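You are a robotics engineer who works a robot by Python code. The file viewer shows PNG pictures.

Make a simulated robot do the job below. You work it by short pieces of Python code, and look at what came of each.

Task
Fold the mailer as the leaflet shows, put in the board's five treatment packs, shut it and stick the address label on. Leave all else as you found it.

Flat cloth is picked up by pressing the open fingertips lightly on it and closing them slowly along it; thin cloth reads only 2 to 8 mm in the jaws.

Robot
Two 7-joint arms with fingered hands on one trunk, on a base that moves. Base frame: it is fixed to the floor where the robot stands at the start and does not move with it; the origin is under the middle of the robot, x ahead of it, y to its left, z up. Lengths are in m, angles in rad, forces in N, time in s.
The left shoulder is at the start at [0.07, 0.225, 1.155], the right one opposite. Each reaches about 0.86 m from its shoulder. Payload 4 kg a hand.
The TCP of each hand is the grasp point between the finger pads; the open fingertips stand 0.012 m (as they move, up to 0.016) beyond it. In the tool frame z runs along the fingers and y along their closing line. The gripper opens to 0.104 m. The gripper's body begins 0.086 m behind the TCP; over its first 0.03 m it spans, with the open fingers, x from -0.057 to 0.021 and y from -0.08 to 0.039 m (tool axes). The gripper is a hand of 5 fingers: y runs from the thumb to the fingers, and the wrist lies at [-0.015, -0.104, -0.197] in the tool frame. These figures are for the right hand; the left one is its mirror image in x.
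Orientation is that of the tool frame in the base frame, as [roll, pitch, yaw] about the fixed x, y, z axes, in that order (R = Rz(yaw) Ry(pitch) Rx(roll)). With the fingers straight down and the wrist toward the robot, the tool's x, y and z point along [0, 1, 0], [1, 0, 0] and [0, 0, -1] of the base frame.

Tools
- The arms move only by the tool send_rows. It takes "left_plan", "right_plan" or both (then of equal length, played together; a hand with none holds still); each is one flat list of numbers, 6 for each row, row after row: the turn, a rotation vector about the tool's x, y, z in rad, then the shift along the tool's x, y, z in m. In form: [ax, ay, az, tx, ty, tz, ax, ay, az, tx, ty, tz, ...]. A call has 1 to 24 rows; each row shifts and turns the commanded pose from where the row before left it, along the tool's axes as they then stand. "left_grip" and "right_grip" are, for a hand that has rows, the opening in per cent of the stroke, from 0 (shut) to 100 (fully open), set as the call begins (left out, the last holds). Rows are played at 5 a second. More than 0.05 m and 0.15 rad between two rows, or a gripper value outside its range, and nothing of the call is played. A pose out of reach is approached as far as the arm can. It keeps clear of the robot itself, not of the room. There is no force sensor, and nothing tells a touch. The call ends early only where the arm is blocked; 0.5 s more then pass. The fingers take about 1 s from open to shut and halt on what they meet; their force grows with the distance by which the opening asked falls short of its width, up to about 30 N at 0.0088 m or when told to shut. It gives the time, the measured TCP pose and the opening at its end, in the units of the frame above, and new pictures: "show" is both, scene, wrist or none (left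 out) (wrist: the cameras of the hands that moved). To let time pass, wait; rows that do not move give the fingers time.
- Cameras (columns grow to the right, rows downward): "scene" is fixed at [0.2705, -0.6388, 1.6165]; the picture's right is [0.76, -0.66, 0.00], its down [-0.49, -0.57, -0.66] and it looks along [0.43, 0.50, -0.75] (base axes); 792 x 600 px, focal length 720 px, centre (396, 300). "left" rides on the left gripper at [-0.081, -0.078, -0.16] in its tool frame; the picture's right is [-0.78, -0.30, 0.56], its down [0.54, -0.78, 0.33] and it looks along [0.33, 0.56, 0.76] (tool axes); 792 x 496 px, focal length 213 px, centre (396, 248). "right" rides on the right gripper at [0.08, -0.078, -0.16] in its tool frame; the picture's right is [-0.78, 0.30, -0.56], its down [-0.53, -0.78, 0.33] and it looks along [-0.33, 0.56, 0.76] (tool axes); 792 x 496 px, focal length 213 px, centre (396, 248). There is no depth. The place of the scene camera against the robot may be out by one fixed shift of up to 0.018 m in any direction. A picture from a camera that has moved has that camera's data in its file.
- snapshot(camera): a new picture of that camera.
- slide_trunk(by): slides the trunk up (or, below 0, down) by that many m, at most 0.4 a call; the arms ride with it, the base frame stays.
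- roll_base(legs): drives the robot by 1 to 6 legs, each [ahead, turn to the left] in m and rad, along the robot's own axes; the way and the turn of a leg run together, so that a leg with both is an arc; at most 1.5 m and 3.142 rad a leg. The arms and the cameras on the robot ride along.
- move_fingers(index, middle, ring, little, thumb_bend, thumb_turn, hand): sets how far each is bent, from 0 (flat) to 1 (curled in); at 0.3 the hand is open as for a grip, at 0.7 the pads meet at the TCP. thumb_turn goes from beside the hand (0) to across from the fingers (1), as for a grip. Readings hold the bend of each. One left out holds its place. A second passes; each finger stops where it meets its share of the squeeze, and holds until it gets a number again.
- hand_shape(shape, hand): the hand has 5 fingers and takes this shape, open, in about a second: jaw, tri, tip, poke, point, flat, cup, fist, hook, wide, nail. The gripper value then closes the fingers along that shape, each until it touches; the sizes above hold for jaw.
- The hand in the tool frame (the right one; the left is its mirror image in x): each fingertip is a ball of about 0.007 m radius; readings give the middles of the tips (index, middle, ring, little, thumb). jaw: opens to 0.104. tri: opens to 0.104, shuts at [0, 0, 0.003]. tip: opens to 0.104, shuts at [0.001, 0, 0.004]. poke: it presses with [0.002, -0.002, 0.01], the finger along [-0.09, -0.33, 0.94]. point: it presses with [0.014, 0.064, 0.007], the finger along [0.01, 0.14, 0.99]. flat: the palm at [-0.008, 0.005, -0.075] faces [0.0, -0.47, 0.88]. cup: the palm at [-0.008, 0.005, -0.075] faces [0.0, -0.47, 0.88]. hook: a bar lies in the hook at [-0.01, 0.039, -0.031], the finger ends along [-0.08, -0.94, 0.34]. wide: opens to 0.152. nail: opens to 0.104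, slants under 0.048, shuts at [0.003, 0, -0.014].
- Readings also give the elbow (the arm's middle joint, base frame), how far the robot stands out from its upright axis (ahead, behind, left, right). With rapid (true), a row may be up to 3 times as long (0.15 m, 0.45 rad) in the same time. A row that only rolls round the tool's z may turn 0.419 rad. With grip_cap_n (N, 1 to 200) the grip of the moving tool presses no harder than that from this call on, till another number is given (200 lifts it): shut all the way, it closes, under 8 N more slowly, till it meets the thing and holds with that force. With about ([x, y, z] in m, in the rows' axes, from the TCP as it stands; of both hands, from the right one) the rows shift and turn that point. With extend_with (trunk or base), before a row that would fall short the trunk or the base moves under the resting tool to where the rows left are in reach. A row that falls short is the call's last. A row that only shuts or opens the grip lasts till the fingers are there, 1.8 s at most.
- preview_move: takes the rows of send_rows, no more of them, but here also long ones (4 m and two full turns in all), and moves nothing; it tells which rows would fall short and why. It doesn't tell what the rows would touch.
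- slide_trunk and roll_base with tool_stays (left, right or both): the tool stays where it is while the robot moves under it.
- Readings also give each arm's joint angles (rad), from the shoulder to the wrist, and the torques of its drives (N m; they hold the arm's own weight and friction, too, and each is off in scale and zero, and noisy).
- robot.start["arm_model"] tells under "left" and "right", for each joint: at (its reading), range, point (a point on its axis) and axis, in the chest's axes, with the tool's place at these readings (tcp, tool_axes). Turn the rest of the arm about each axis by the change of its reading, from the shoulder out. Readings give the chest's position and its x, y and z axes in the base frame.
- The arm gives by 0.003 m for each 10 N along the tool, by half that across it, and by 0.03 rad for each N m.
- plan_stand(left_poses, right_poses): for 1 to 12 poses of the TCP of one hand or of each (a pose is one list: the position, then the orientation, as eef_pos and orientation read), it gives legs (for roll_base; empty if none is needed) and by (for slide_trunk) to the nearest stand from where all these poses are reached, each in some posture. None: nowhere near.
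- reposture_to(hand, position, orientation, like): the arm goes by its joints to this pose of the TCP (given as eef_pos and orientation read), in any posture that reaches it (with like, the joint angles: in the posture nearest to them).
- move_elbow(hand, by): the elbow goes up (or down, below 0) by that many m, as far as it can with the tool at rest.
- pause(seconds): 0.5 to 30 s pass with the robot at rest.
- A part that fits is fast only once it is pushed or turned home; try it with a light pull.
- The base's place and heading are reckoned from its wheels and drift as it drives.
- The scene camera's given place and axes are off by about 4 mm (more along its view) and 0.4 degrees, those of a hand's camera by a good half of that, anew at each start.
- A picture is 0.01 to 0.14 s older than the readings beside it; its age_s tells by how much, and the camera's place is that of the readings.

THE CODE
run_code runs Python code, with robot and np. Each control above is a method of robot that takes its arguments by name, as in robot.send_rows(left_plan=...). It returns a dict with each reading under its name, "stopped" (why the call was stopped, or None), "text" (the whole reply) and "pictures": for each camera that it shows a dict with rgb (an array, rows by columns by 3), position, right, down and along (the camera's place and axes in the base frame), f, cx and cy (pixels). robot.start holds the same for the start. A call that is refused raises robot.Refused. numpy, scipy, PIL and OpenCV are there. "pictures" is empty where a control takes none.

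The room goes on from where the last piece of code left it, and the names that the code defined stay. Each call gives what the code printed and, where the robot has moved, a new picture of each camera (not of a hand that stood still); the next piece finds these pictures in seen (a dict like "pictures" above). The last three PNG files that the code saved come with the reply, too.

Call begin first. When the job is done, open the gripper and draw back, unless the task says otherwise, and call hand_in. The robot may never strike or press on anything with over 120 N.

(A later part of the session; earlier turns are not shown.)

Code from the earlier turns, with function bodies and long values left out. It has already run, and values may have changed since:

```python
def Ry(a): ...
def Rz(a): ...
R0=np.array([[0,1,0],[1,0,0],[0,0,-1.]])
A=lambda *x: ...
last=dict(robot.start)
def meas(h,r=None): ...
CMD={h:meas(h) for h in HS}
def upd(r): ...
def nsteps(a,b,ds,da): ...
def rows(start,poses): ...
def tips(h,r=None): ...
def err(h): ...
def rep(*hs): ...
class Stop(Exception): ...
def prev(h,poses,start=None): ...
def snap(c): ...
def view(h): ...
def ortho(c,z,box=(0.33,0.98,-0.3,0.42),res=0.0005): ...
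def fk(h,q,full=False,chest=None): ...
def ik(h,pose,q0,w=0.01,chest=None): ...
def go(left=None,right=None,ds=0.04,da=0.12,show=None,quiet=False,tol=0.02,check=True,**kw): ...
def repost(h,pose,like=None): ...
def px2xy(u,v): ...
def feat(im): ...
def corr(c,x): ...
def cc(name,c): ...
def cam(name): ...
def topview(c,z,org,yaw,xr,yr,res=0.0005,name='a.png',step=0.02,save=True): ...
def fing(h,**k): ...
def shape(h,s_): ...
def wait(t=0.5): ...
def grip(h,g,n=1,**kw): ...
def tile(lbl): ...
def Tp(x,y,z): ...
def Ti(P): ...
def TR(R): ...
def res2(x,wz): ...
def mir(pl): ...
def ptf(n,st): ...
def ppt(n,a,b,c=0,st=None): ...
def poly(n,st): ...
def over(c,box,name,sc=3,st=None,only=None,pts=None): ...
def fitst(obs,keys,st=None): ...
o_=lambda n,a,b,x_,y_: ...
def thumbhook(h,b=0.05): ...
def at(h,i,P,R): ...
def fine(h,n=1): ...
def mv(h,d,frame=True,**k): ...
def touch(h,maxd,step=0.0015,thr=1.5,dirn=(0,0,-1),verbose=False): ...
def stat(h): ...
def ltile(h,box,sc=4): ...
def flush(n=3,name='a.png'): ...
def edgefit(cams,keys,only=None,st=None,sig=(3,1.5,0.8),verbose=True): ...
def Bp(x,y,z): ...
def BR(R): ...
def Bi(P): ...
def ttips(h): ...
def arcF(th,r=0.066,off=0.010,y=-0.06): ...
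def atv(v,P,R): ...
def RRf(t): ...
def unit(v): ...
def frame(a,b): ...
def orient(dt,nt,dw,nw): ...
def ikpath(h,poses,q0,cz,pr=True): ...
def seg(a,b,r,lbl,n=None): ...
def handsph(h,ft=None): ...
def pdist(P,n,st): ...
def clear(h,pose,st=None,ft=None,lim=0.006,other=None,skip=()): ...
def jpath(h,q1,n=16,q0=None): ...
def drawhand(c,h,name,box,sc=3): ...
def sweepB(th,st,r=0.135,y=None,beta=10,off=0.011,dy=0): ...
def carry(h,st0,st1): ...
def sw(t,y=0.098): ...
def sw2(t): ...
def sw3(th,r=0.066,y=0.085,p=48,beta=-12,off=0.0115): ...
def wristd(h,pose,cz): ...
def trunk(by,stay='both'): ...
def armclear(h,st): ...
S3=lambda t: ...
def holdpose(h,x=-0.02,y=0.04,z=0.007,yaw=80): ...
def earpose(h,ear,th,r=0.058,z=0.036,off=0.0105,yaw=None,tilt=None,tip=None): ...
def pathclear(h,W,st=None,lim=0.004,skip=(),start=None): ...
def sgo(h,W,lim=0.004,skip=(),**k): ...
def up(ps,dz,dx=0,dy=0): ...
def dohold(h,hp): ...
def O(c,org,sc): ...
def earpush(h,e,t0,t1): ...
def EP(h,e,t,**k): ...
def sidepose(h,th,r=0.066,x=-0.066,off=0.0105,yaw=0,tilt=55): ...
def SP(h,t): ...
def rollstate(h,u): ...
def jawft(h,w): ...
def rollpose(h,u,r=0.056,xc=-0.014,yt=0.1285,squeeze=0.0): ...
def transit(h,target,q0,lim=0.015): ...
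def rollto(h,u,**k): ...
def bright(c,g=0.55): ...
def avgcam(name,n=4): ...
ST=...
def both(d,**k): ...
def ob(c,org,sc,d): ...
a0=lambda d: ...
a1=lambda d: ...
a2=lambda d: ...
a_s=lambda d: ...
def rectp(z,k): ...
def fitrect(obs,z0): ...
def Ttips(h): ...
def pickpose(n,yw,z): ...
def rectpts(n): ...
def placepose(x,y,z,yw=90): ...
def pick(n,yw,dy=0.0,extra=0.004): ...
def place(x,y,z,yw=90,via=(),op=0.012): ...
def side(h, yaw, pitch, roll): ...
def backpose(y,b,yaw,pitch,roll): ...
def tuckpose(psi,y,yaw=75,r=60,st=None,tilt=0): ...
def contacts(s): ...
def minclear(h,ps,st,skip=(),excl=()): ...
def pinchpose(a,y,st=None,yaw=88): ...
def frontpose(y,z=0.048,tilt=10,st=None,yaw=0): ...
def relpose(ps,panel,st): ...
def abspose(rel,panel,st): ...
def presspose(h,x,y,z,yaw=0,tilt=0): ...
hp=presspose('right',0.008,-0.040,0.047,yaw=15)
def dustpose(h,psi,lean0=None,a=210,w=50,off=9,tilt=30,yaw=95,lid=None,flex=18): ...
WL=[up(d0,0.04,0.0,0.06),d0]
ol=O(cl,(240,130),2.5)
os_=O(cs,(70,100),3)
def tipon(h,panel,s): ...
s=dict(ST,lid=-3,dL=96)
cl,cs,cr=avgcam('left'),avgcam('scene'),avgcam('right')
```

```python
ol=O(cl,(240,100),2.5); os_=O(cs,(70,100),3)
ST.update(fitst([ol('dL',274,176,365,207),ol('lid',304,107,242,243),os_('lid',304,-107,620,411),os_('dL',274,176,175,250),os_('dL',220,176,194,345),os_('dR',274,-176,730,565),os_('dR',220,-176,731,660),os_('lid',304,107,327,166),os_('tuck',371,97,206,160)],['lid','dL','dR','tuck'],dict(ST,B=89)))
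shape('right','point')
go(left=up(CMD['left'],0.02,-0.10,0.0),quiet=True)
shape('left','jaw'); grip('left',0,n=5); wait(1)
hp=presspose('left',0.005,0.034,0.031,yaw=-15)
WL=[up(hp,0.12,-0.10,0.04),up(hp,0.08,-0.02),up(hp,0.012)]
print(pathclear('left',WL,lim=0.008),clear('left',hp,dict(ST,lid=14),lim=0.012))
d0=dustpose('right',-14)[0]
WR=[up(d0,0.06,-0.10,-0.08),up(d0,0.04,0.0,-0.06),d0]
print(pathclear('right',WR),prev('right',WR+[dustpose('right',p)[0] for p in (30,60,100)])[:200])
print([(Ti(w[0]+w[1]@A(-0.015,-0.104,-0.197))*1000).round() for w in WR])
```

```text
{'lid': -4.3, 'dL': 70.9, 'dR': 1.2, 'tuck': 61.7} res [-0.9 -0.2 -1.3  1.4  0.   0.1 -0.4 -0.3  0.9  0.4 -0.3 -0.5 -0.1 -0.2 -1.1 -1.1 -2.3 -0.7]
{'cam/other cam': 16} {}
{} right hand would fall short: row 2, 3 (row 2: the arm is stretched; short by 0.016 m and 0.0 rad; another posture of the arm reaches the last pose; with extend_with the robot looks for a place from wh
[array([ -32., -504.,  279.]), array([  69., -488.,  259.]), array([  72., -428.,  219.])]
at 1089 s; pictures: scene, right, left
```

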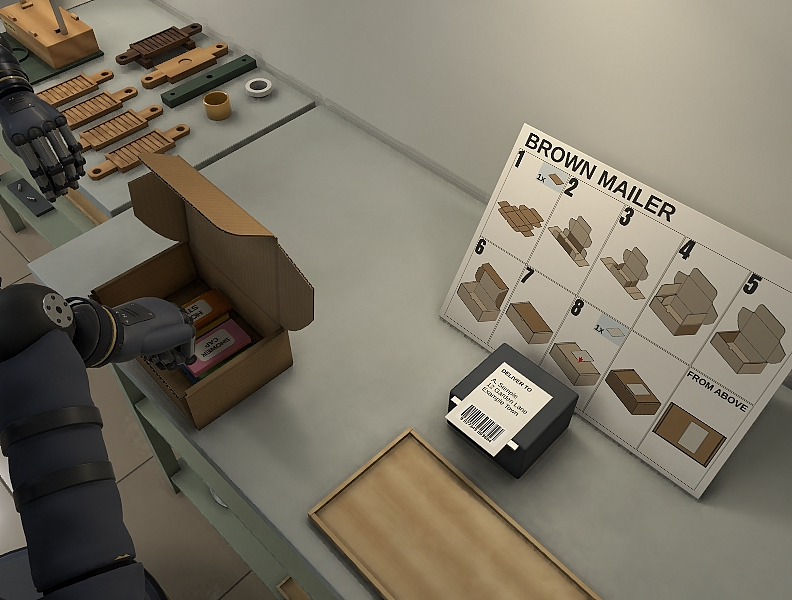

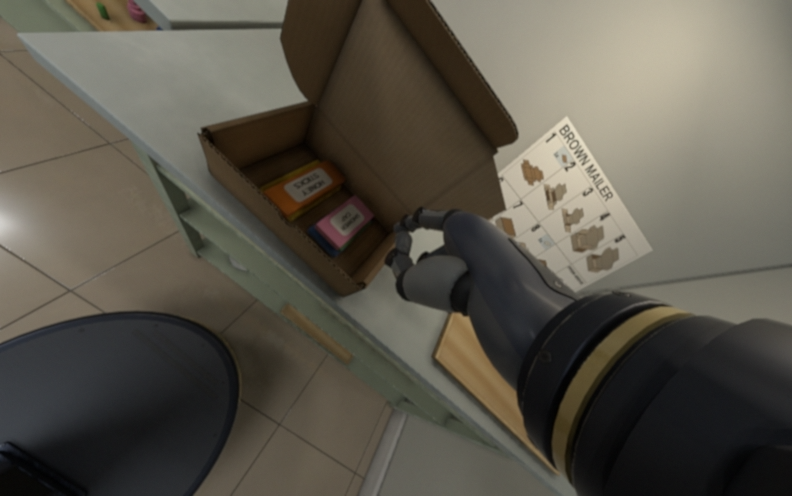

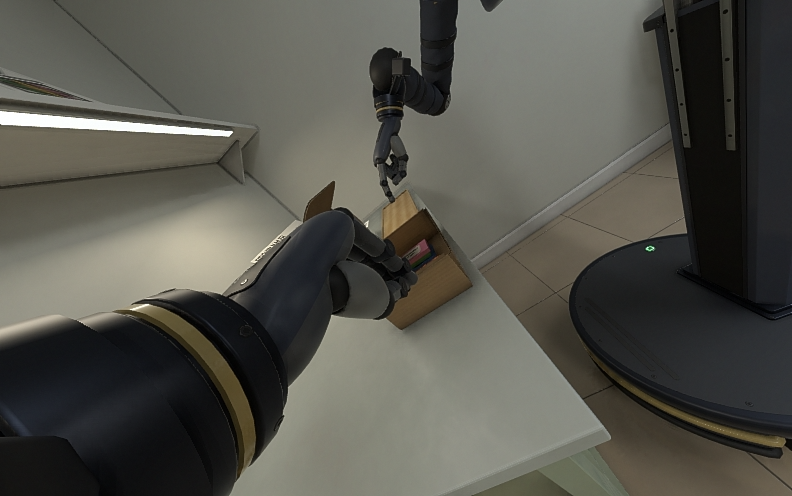

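```python
DP=lambda p,**k: dustpose('right',p,tilt=22,yaw=88,flex=13,**k)
d0=DP(-14)[0]
WR=[up(d0,0.05,-0.10,-0.06),up(d0,0.03,0.0,-0.045),d0]
print(pathclear('right',WR),prev('right',WR+[DP(p)[0] for p in (30,60,100)])[:200])
sgo('right',WR[:1])
sgo('left',WL,ds=0.025); fine('left'); stat('left')
touch('left',0.02,step=0.002,thr=2.0); mv('left',(0,0,-0.003),quiet=True); wait(0.5); stat('left')
sgo('right',WR[1:2]); fine('right'); sgo('right',WR[2:],lim=0.0,ds=0.015); stat('right')
go(right=[DP(p)[0] for p in range(0,71,7)],ds=0.006,quiet=True); wait(0.5); stat('right'); stat('left')
s=DP(69)[1]
over(cam('right'),(200,100,560,400),'c.png',sc=2.5,st=s); over(cam('scene'),(70,100,400,440),'a.png',sc=3,st=s)
```

```text
{} every row is in reach
right fingertips at the last pose, as now bent (base frame): [[0.519, -0.097, 0.941], [0.543, -0.182, 0.968], [0.559, -0.186, 0.972], [0.571, -0.188, 0.976], [0.515, -0.135, 0.95
PREVIEW chunk 0 of 20 left hand would fall short: row 11, 12, 13, 14, 15, 16, 18 (row 11: joint 5, 7 at its end (1 is at the shoulder); short by 0.007 m and 0.052 rad; another posture of the arm reaches the last pose; with extend_with the robot looks for a place from which the rows are in reach)
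left fingertips at the last pose, as now bent (base frame): [[0.483, 0.036, 0.846], [0.484, 0.053, 0.848], [0.491, 0.07, 0.85], [0.496, 0.085, 0.862], [0.485, 0.044, 0.851]]
Traceback (most recent call last):
  File "code140", line 6, in <module>
    sgo('left',WL,ds=0.025); fine('left'); stat('left')
    ~~~^^^^^^^^^^^^^^^^^^^^
  File "code53", line 13, in sgo
    return go(**{h:W},quiet=True,**k)
  File "code8", line 37, in go
    print('PREVIEW chunk',k,'of',N,t); raise Stop('preview')
                                       ^^^^^^^^^^^^^^^^^^^^^
Stop: preview
at 1092 s; pictures: scene, right
```

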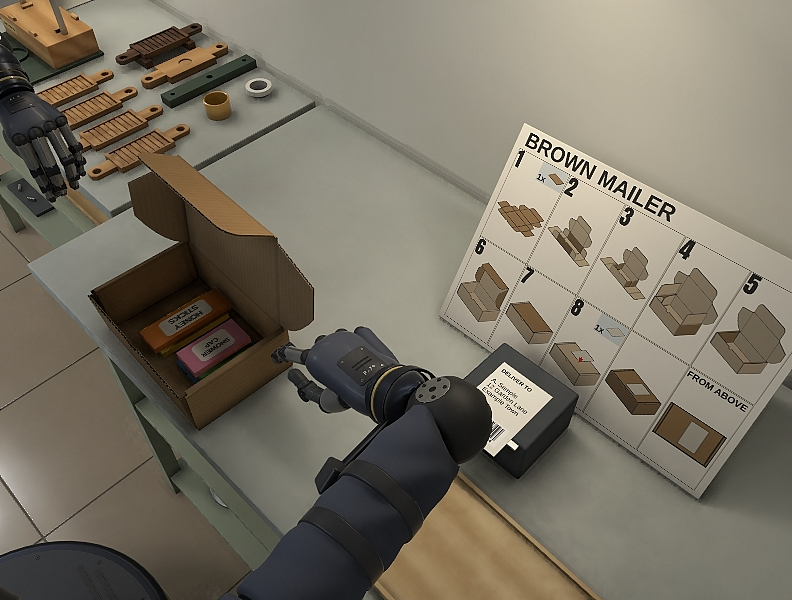

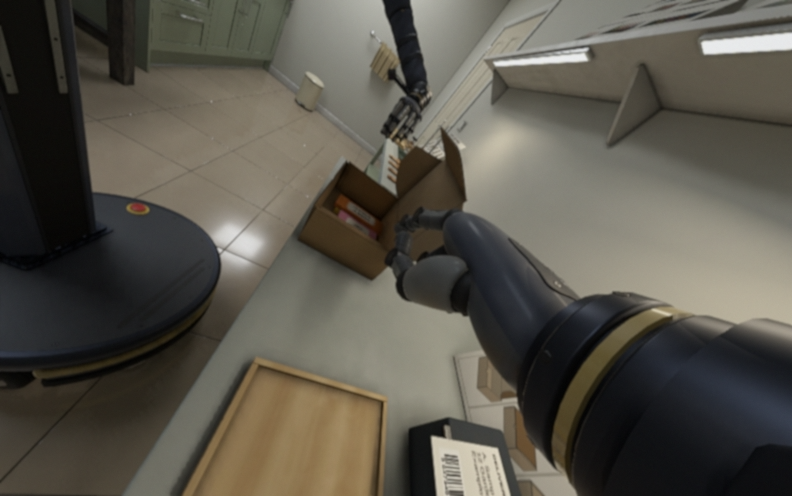

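```python
print(last['left_joint angles'],last['right_joint angles'])
for yw in (-30,-45,-60):
    hp_=presspose('left',0.005,0.034,0.031,yaw=yw)
    W=[up(hp_,0.12,-0.09,0.04),up(hp_,0.08,-0.02),up(hp_,0.012)]
    print(yw,pathclear('left',W,lim=0.008),clear('left',hp_,dict(ST,lid=12),lim=0.012),prev('left',W)[:100])
```

```text
[1.312, 1.229, -1.838, 1.595, -0.323, 1.073, 1.19] [0.679, 0.904, -0.675, 1.346, 2.075, -1.408, -1.471]
-30 {} {} left hand would fall short: row 1, 2, 3 (row 1: joint 5, 7 at its end (1 is at the shoulder); short 
-45 {} {'palm/lid': 7, 'little/lid': 11, 'wrist/tuck': 3, 'collar/dL': 6} every row is in reach
left fingertips at the last pose, as now bent (base frame): [[0.479, 0.038, 0.
-60 {} {'palm/lid': 5, 'little/lid': 9, 'wrist/tuck': -6, 'wrist/dL': 6, 'collar/dL': -8} every row is in reach
left fingertips at the last pose, as now bent (base frame): [[0.478, 0.04, 0.8
at 1092 s; pictures: scene
```

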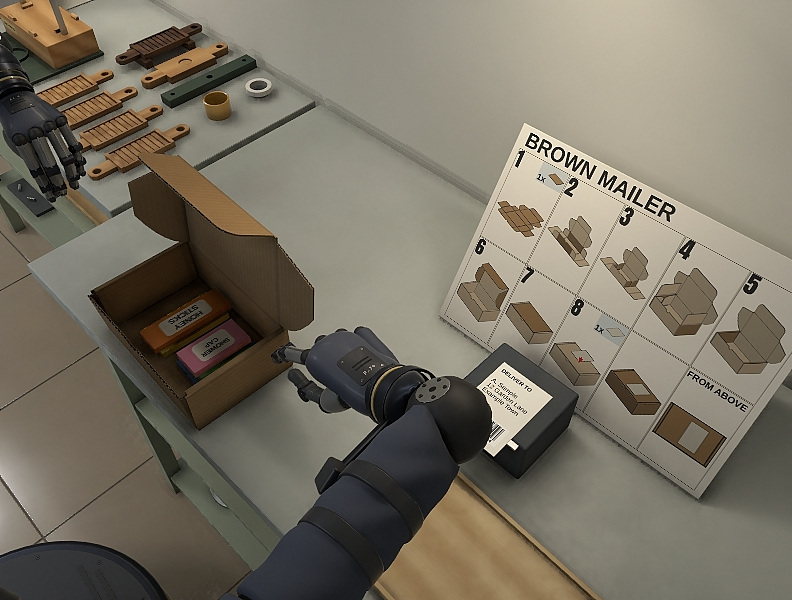

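```python
go(left=up(CMD['left'],0.10,-0.04,0.0),quiet=True)
tg=(Tp(-0.14,0.16,0.26),TR(Rz(-30)@R0))
pth,q,o=transit('left',tg,[1.28,1.32,-1.54,2.36,1.06,-0.85,0.47],lim=0.03)
print(last['left_joint angles'],[(Ti(p_[0])*1000).round().tolist() for p_ in pth[::2]])
```

```text
q [ 1.57  1.27 -1.61  2.46  1.11 -1.1   0.86] 0.121 clear {} zmin 1.057
[1.478, 1.449, -1.752, 1.887, -0.429, 1.098, 1.477] [[-120.0, 191.0, 281.0], [-80.0, 153.0, 321.0], [-47.0, 131.0, 350.0], [-24.0, 122.0, 363.0], [-14.0, 121.0, 356.0], [-23.0, 124.0, 334.0], [-52.0, 133.0, 303.0], [-101.0, 149.0, 272.0]]
at 1093 s; pictures: scene, left
```

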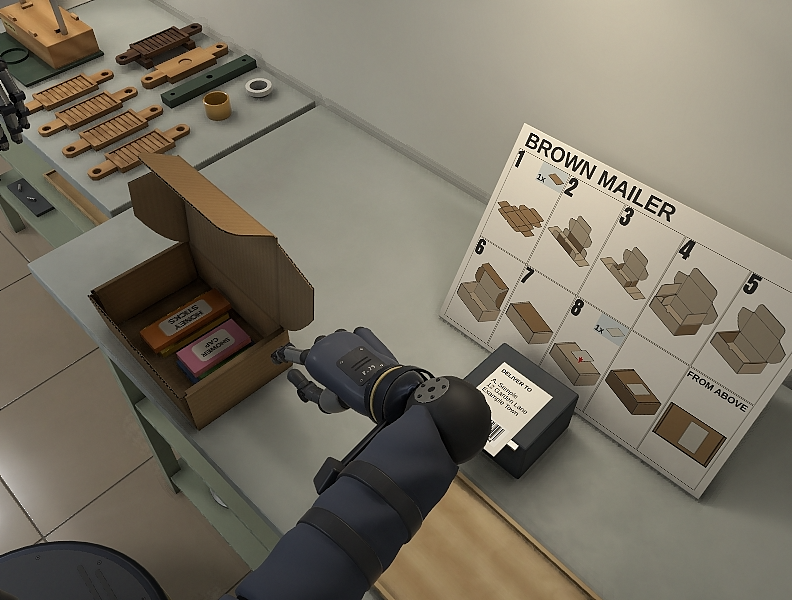

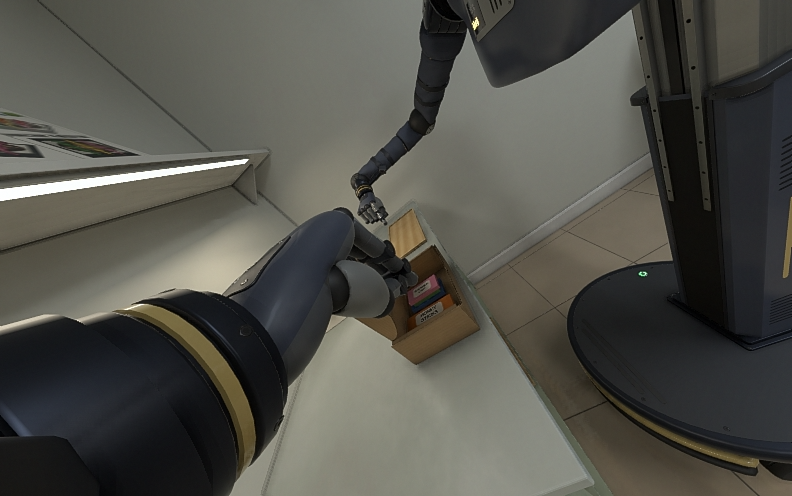

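```python
tg=(Tp(-0.11,0.20,0.24),TR(Rz(-45)@R0))
pth,q,o=transit('left',tg,[1.28,1.32,-1.54,2.36,1.06,-0.85,0.47],lim=0.03)
assert not o
repost('left',tg,like=q); wait(0.5)
hp=presspose('left',0.005,0.034,0.031,yaw=-15)
WL=[up(hp,0.13,-0.09,0.06),up(hp,0.08,-0.02),up(hp,0.012)]
sgo('left',WL,ds=0.025); fine('left'); stat('left')
touch('left',0.02,step=0.002,thr=2.0); mv('left',(0,0,-0.003),quiet=True); wait(0.5); stat('left')
sgo('right',WR[1:2]); fine('right'); sgo('right',WR[2:],lim=0.0,ds=0.015); stat('right')
go(right=[DP(p)[0] for p in range(0,71,7)],ds=0.006,quiet=True); wait(0.5); stat('right'); stat('left')
s=DP(69)[1]
over(cam('right'),(200,100,560,400),'c.png',sc=2.5,st=s); over(cam('scene'),(70,100,400,440),'a.png',sc=3,st=s)
```

```text
q [ 1.36  1.41 -1.47  2.32  1.31 -0.89  0.28] 0.0 clear {} zmin 1.037
left p [0.4148 0.2362 1.0397] err mm [-0.9  0.1 -0.8] deg [ 0.1 -0.   0.2] q [ 1.43  1.42 -1.53  2.33  1.32 -0.89  0.28] tq [9.22, 1.42, 6.26, 0.98, -0.34, 0.88, -0.01]
left tips [[2.2, 25.3, 44.0], [4.6, 33.0, 48.5]] err [-1.3 -0.4  1. ] [-0.   0.2  0.2] tq [15.08, 0.34, 5.0, 3.91, -0.92, 0.24, -0.05]
left touch after 14.0 e 2.0 df 0.7 tips [[3.7, 25.4, 31.6], [5.2, 42.1, 33.6], [12.4, 58.9, 36.0], [18.0, 73.1, 48.0], [5.5, 32.8, 36.8]]
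left tips [[2.9, 26.1, 31.9], [5.7, 32.7, 36.5]] err [-0.2 -0.8  6. ] [-0.3 -0.3  0.1] tq [10.5, 1.08, 2.36, 2.12, -0.06, 0.22, -0.12]
right tips [[102.6, -149.8, 130.1], [97.2, -187.6, 142.3]] err [-1.1  5.3 -1.3] [-0.  -0.1 -0. ] tq [17.08, 3.3, 3.4, 2.73, 0.97, -0.22, -0.06]
right tips [[32.5, -128.4, 132.6], [27.4, -168.3, 142.9]] err [-2.   3.9 -3.5] [-0.  -0.1 -0.1] tq [15.32, 2.81, 4.32, 3.02, 1.41, -0.21, -0.08]
left tips [[1.3, 25.8, 31.7], [4.1, 32.3, 36.3]] err [-1.9 -1.1  5.8] [-0.3 -0.2  0.1] tq [11.72, 1.1, 3.2, 1.26, -0.45, 0.2, 0.0]
at 1115 s; pictures: scene, right, left, c.png, a.png
```

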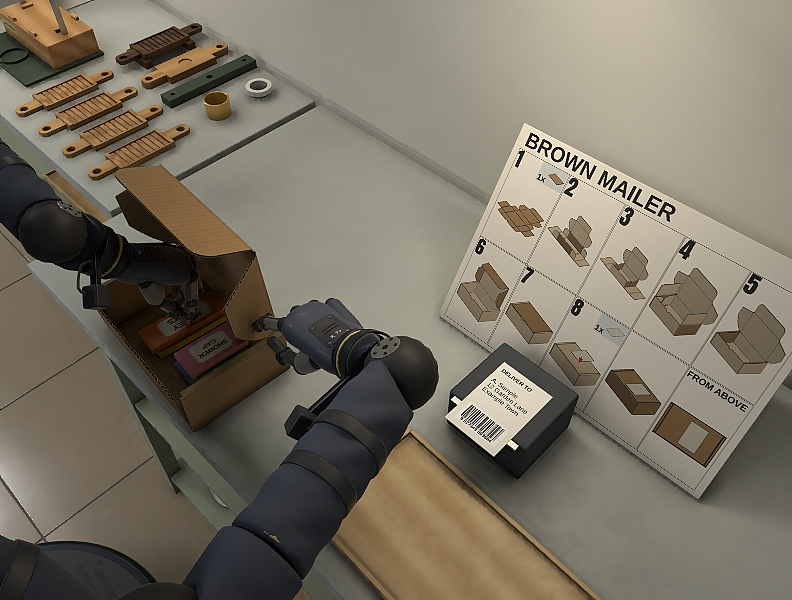

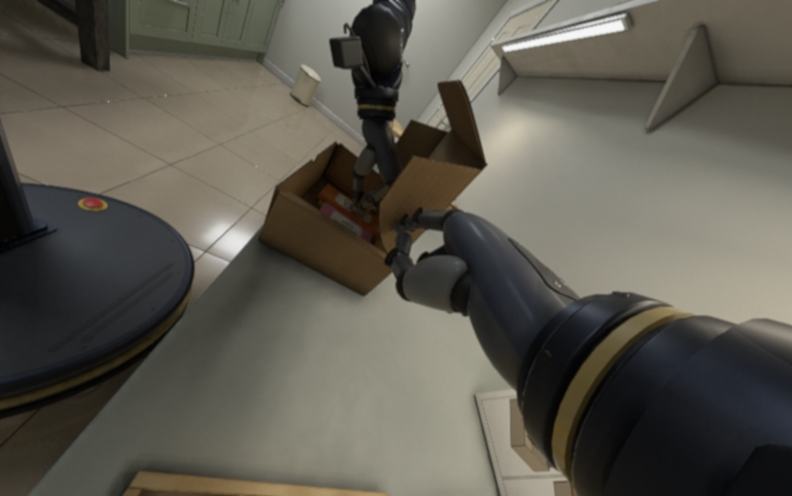

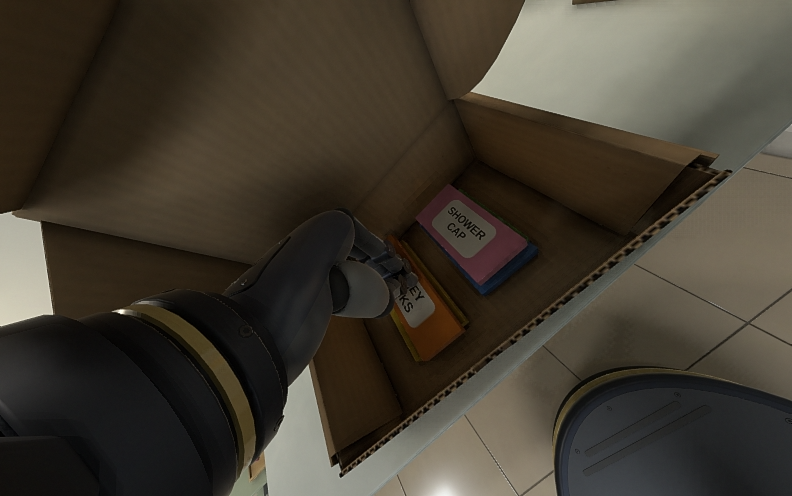

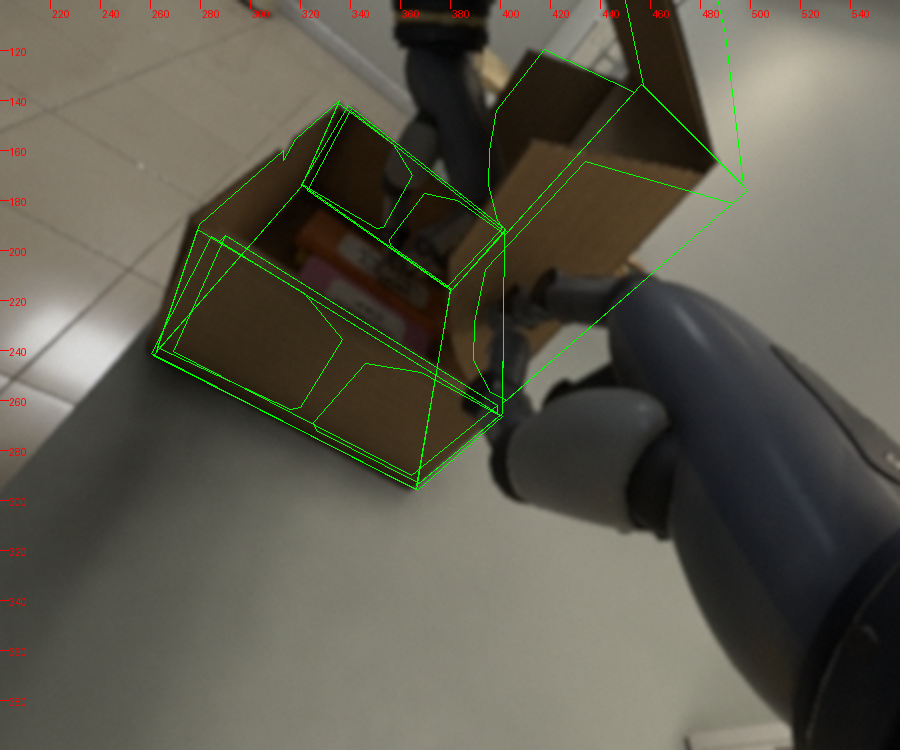

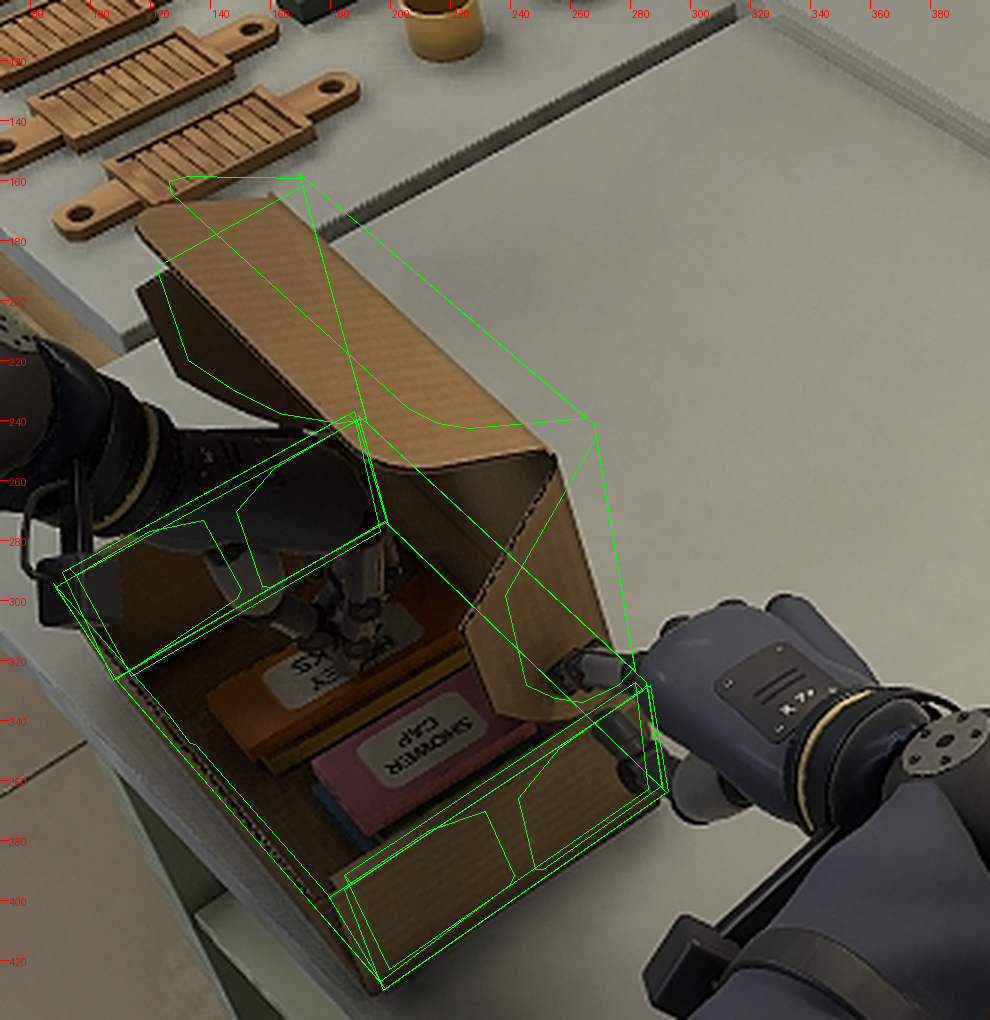

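```python
go(right=[DP(p,lid=l,w=49)[0] for p,l in ((76,4),(82,3),(88,2),(94,1))],ds=0.005,quiet=True); wait(0.5); stat('right')
s=dict(ST,lid=3,dR=99); print(tipon('right','dR',s))
over(cam('scene'),(70,100,400,440),'b.png',sc=3,st=s)
go(right=[DP(p,lid=l,w=48)[0] for p,l in ((82,0),(70,-2),(58,-3),(48,-4))],ds=0.01,quiet=True)
go(right=up(CMD['right'],0.02,-0.03,-0.05),quiet=True)
go(left=[up(CMD['left'],0.02),up(CMD['left'],0.08,-0.035),up(CMD['left'],0.10,-0.12,0.06)],ds=0.02,quiet=True); wait(1)
ST.update(lid=0,dR=68)
cl,cs,cr=avgcam('left'),avgcam('scene'),avgcam('right')
over(cs,(70,100,400,440),'a.png',sc=3); over(cl,(200,0,700,400),'c.png',sc=2.3)
```

```text
right tips [[26.1, -110.7, 131.9], [21.6, -149.5, 143.8]] err [-1.5  2.7 -2. ] [ 0.   0.1 -0. ] tq [14.7, 2.73, 4.18, 3.36, 1.3, -0.12, -0.05]
[ 210.2 -155.6  -11.5]
at 1125 s; pictures: scene, right, left, b.png, a.png, c.png
```

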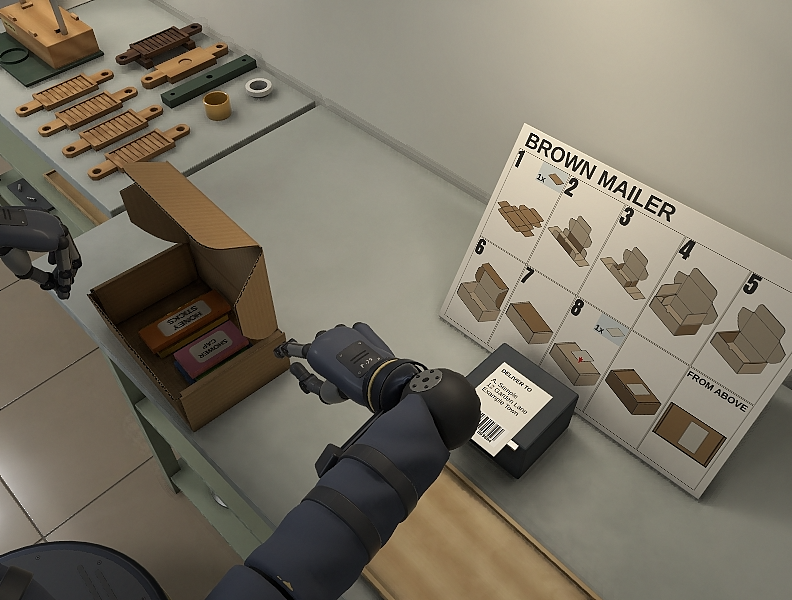

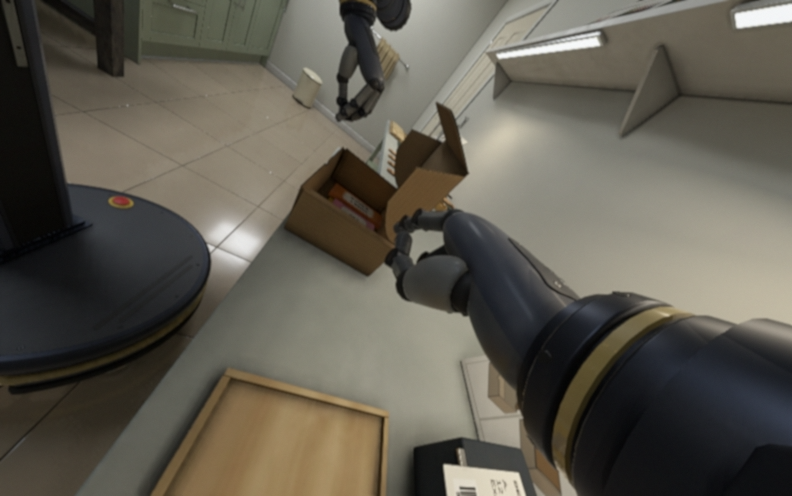

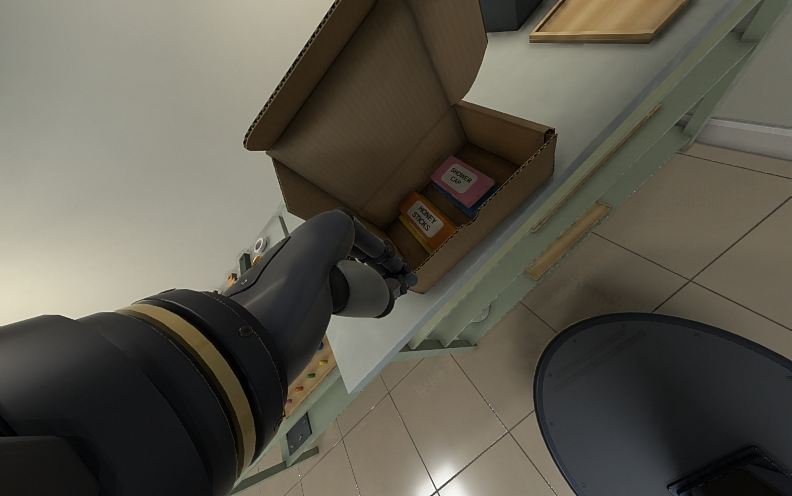

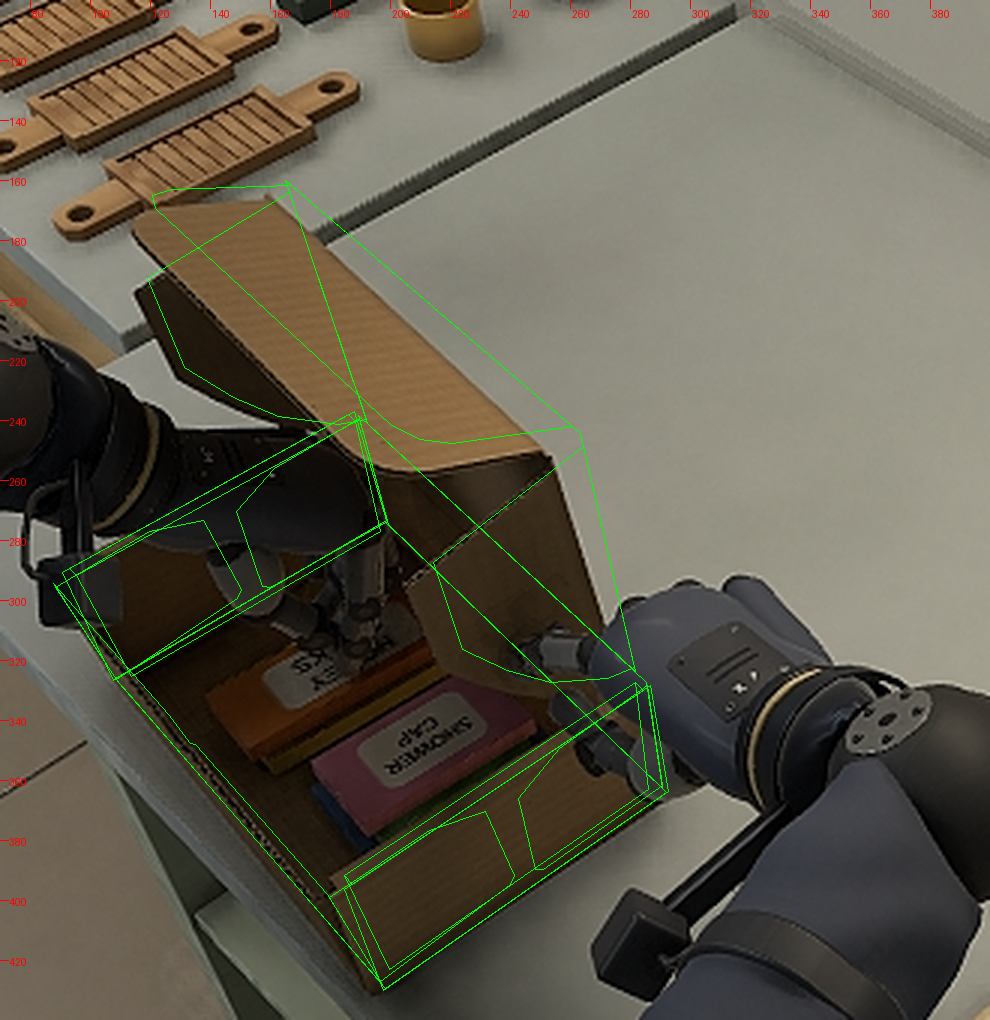

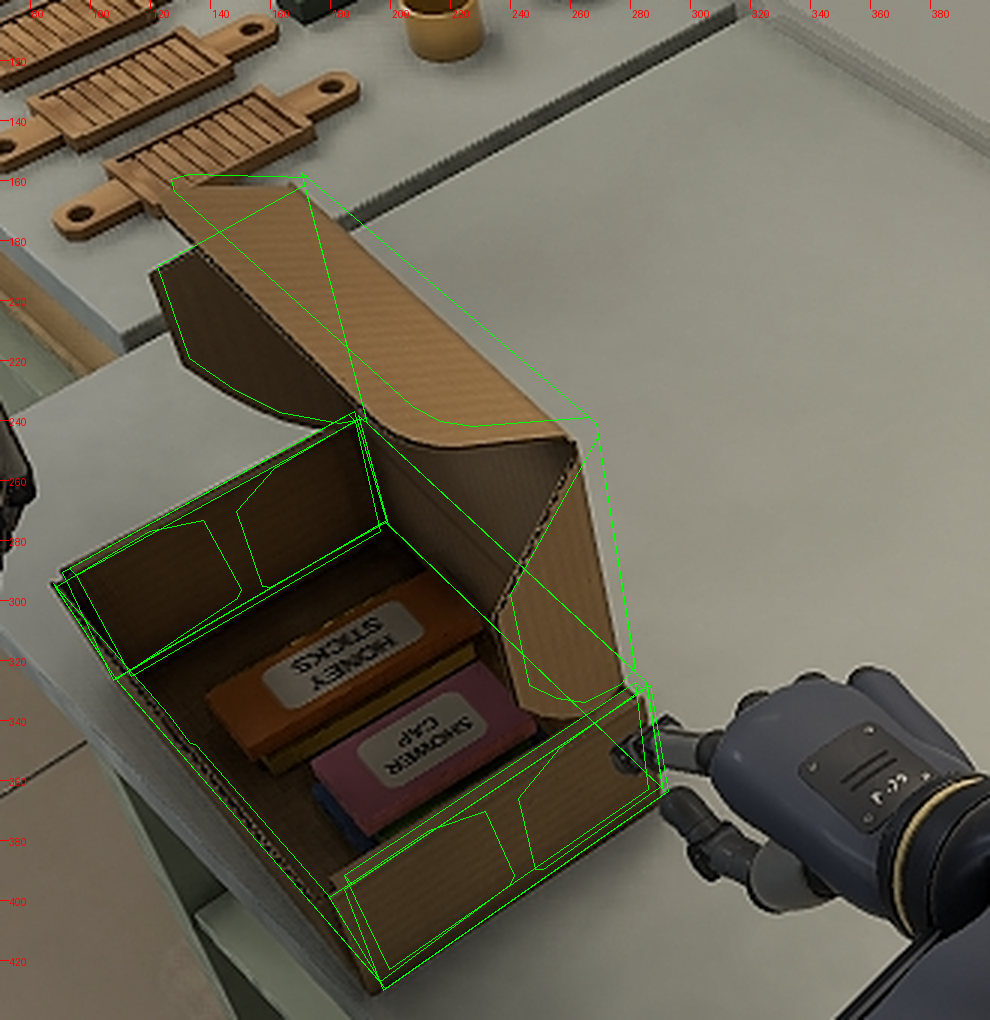

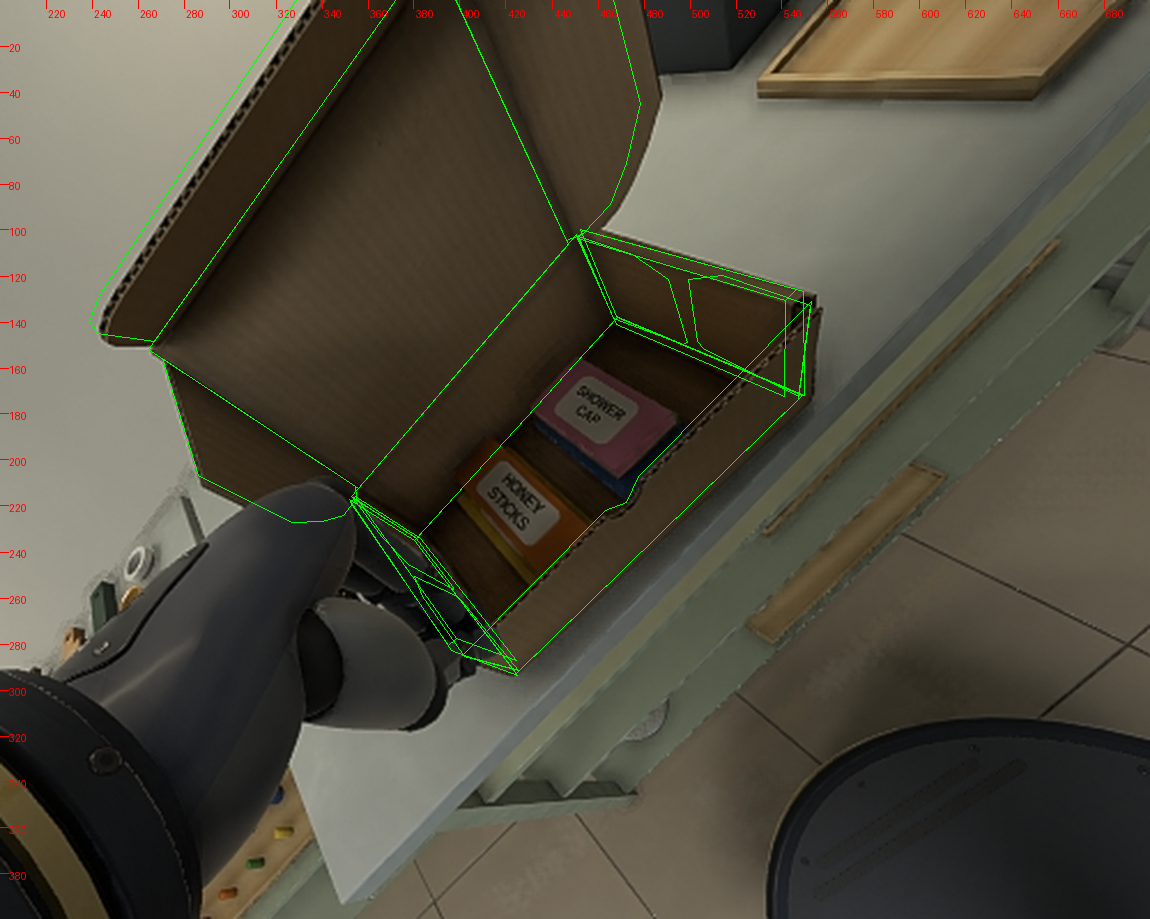

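```python
ol=O(cl,(200,0),2.3); os_=O(cs,(70,100),3)
ST.update(fitst([ol('dL',274,176,198,484),ol('dR',220,-176,661,95),ol('lid',304,107,151,351),ol('F',-154.5,-115,822,312),ol('F',-76.5,-116,812,398),ol('F',-76.5,116,516,674),ol('SR',77.5,-196,603,230),
 os_('lid',304,-107,577,442),os_('dL',274,176,151,274),os_('dL',220,176,184,364),os_('dR',274,-176,494,621),os_('dR',220,-176,519,707),os_('SR',-77.5,-119,375,994),os_('SR',77.5,-119,660,800),os_('F',-154.5,115,52,584)],['x','y','yaw','F','lid','dL','dR']))
pp=presspose('left',-0.0885,-0.02,0.022,yaw=-10,tilt=40)
W=[up(pp,0.08,-0.04),up(pp,0,-0.015)]
print(pathclear('left',W,lim=0.006),clear('left',pp,lim=0.006),prev('left',W+[up(pp,0,0.03)])[:150])
```

```text
{'x': -0.0696, 'y': -0.0293, 'yaw': -3.9, 'F': 84.9, 'lid': 1.9, 'dL': 67.7, 'dR': 64.8} res [ 1.5 -0.1  1.   1.5  1.1 -1.   0.7 -1.9 -0.6  2.6  1.2 -0.1 -5.1 -1.  -0.1  0.2 -0.3 -1.1  0.5 -0.8  0.8 -0.6  0.5  0.1 -2.3  1.3  0.1  1.  -0.3 -0.3]
{'middle/F': 3} {'index/F': 3, 'index_tip/F': 2, 'middle/F': -9, 'middle_tip/F': 1, 'ring/F': -9, 'ring_tip/F': -3, 'little/F': 1, 'little_tip/F': 0, 'thumb_tip/F': 2} every row is in reach
left fingertips at the last pose, as now bent (base frame): [[0.415, -0.018, 0.824], [0.415, -0.002, 0.825], [0.418, 0.016, 0.82
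at 1125 s; pictures: scene
```

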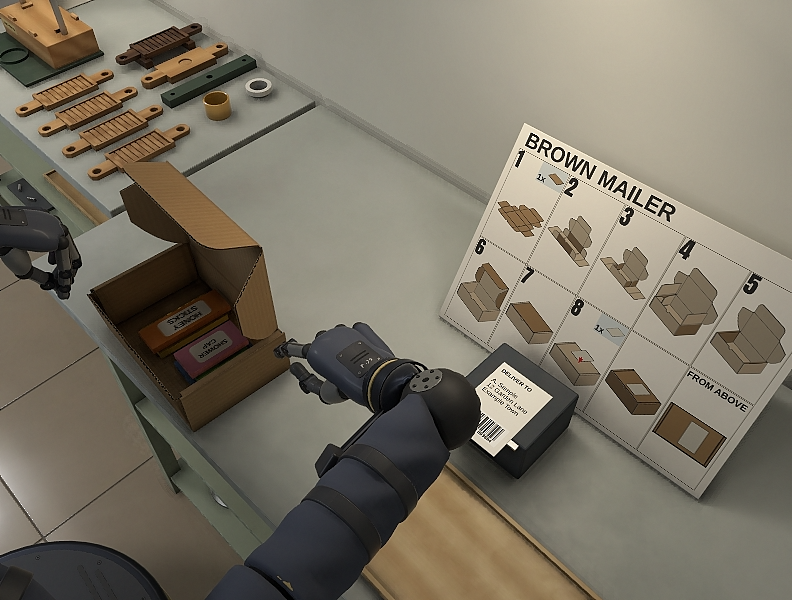

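```python
pp=presspose('left',-0.0985,-0.028,0.022,yaw=4,tilt=45)
W=[up(pp,0.08,-0.04),up(pp,0,-0.012)]
sgo('left',W); fine('left')
go(left=up(pp,0,0.024),ds=0.004,quiet=True); stat('left')
go(left=[up(pp,0.0,-0.005),up(pp,0.10,-0.04,0.10)],quiet=True)
ST.update(x=-0.047,yaw=-1)
shape('left','point')
go(left=(Bp(-0.06,0.17,0.16),BR(Rz(-70)@Ry(-15)@R0)),quiet=True); wait(0.5)
cl,cs,cr=avgcam('left'),avgcam('scene'),avgcam('right')
over(cs,(70,100,400,440),'a.png',sc=3); over(cl,(240,40,600,340),'c.png',sc=3); over(cr,(220,80,520,320),'b.png',sc=3.5)
```

```text
left tips [[-75.3, -36.2, 21.9], [-78.4, -29.4, 25.8]] err [-1.6 -0.5 -0.3] [-0.1  0.   0.1] tq [7.08, -2.02, 2.33, 6.17, -1.28, 0.0, -0.07]
at 1139 s; pictures: scene, left, a.png, c.png, b.png
```

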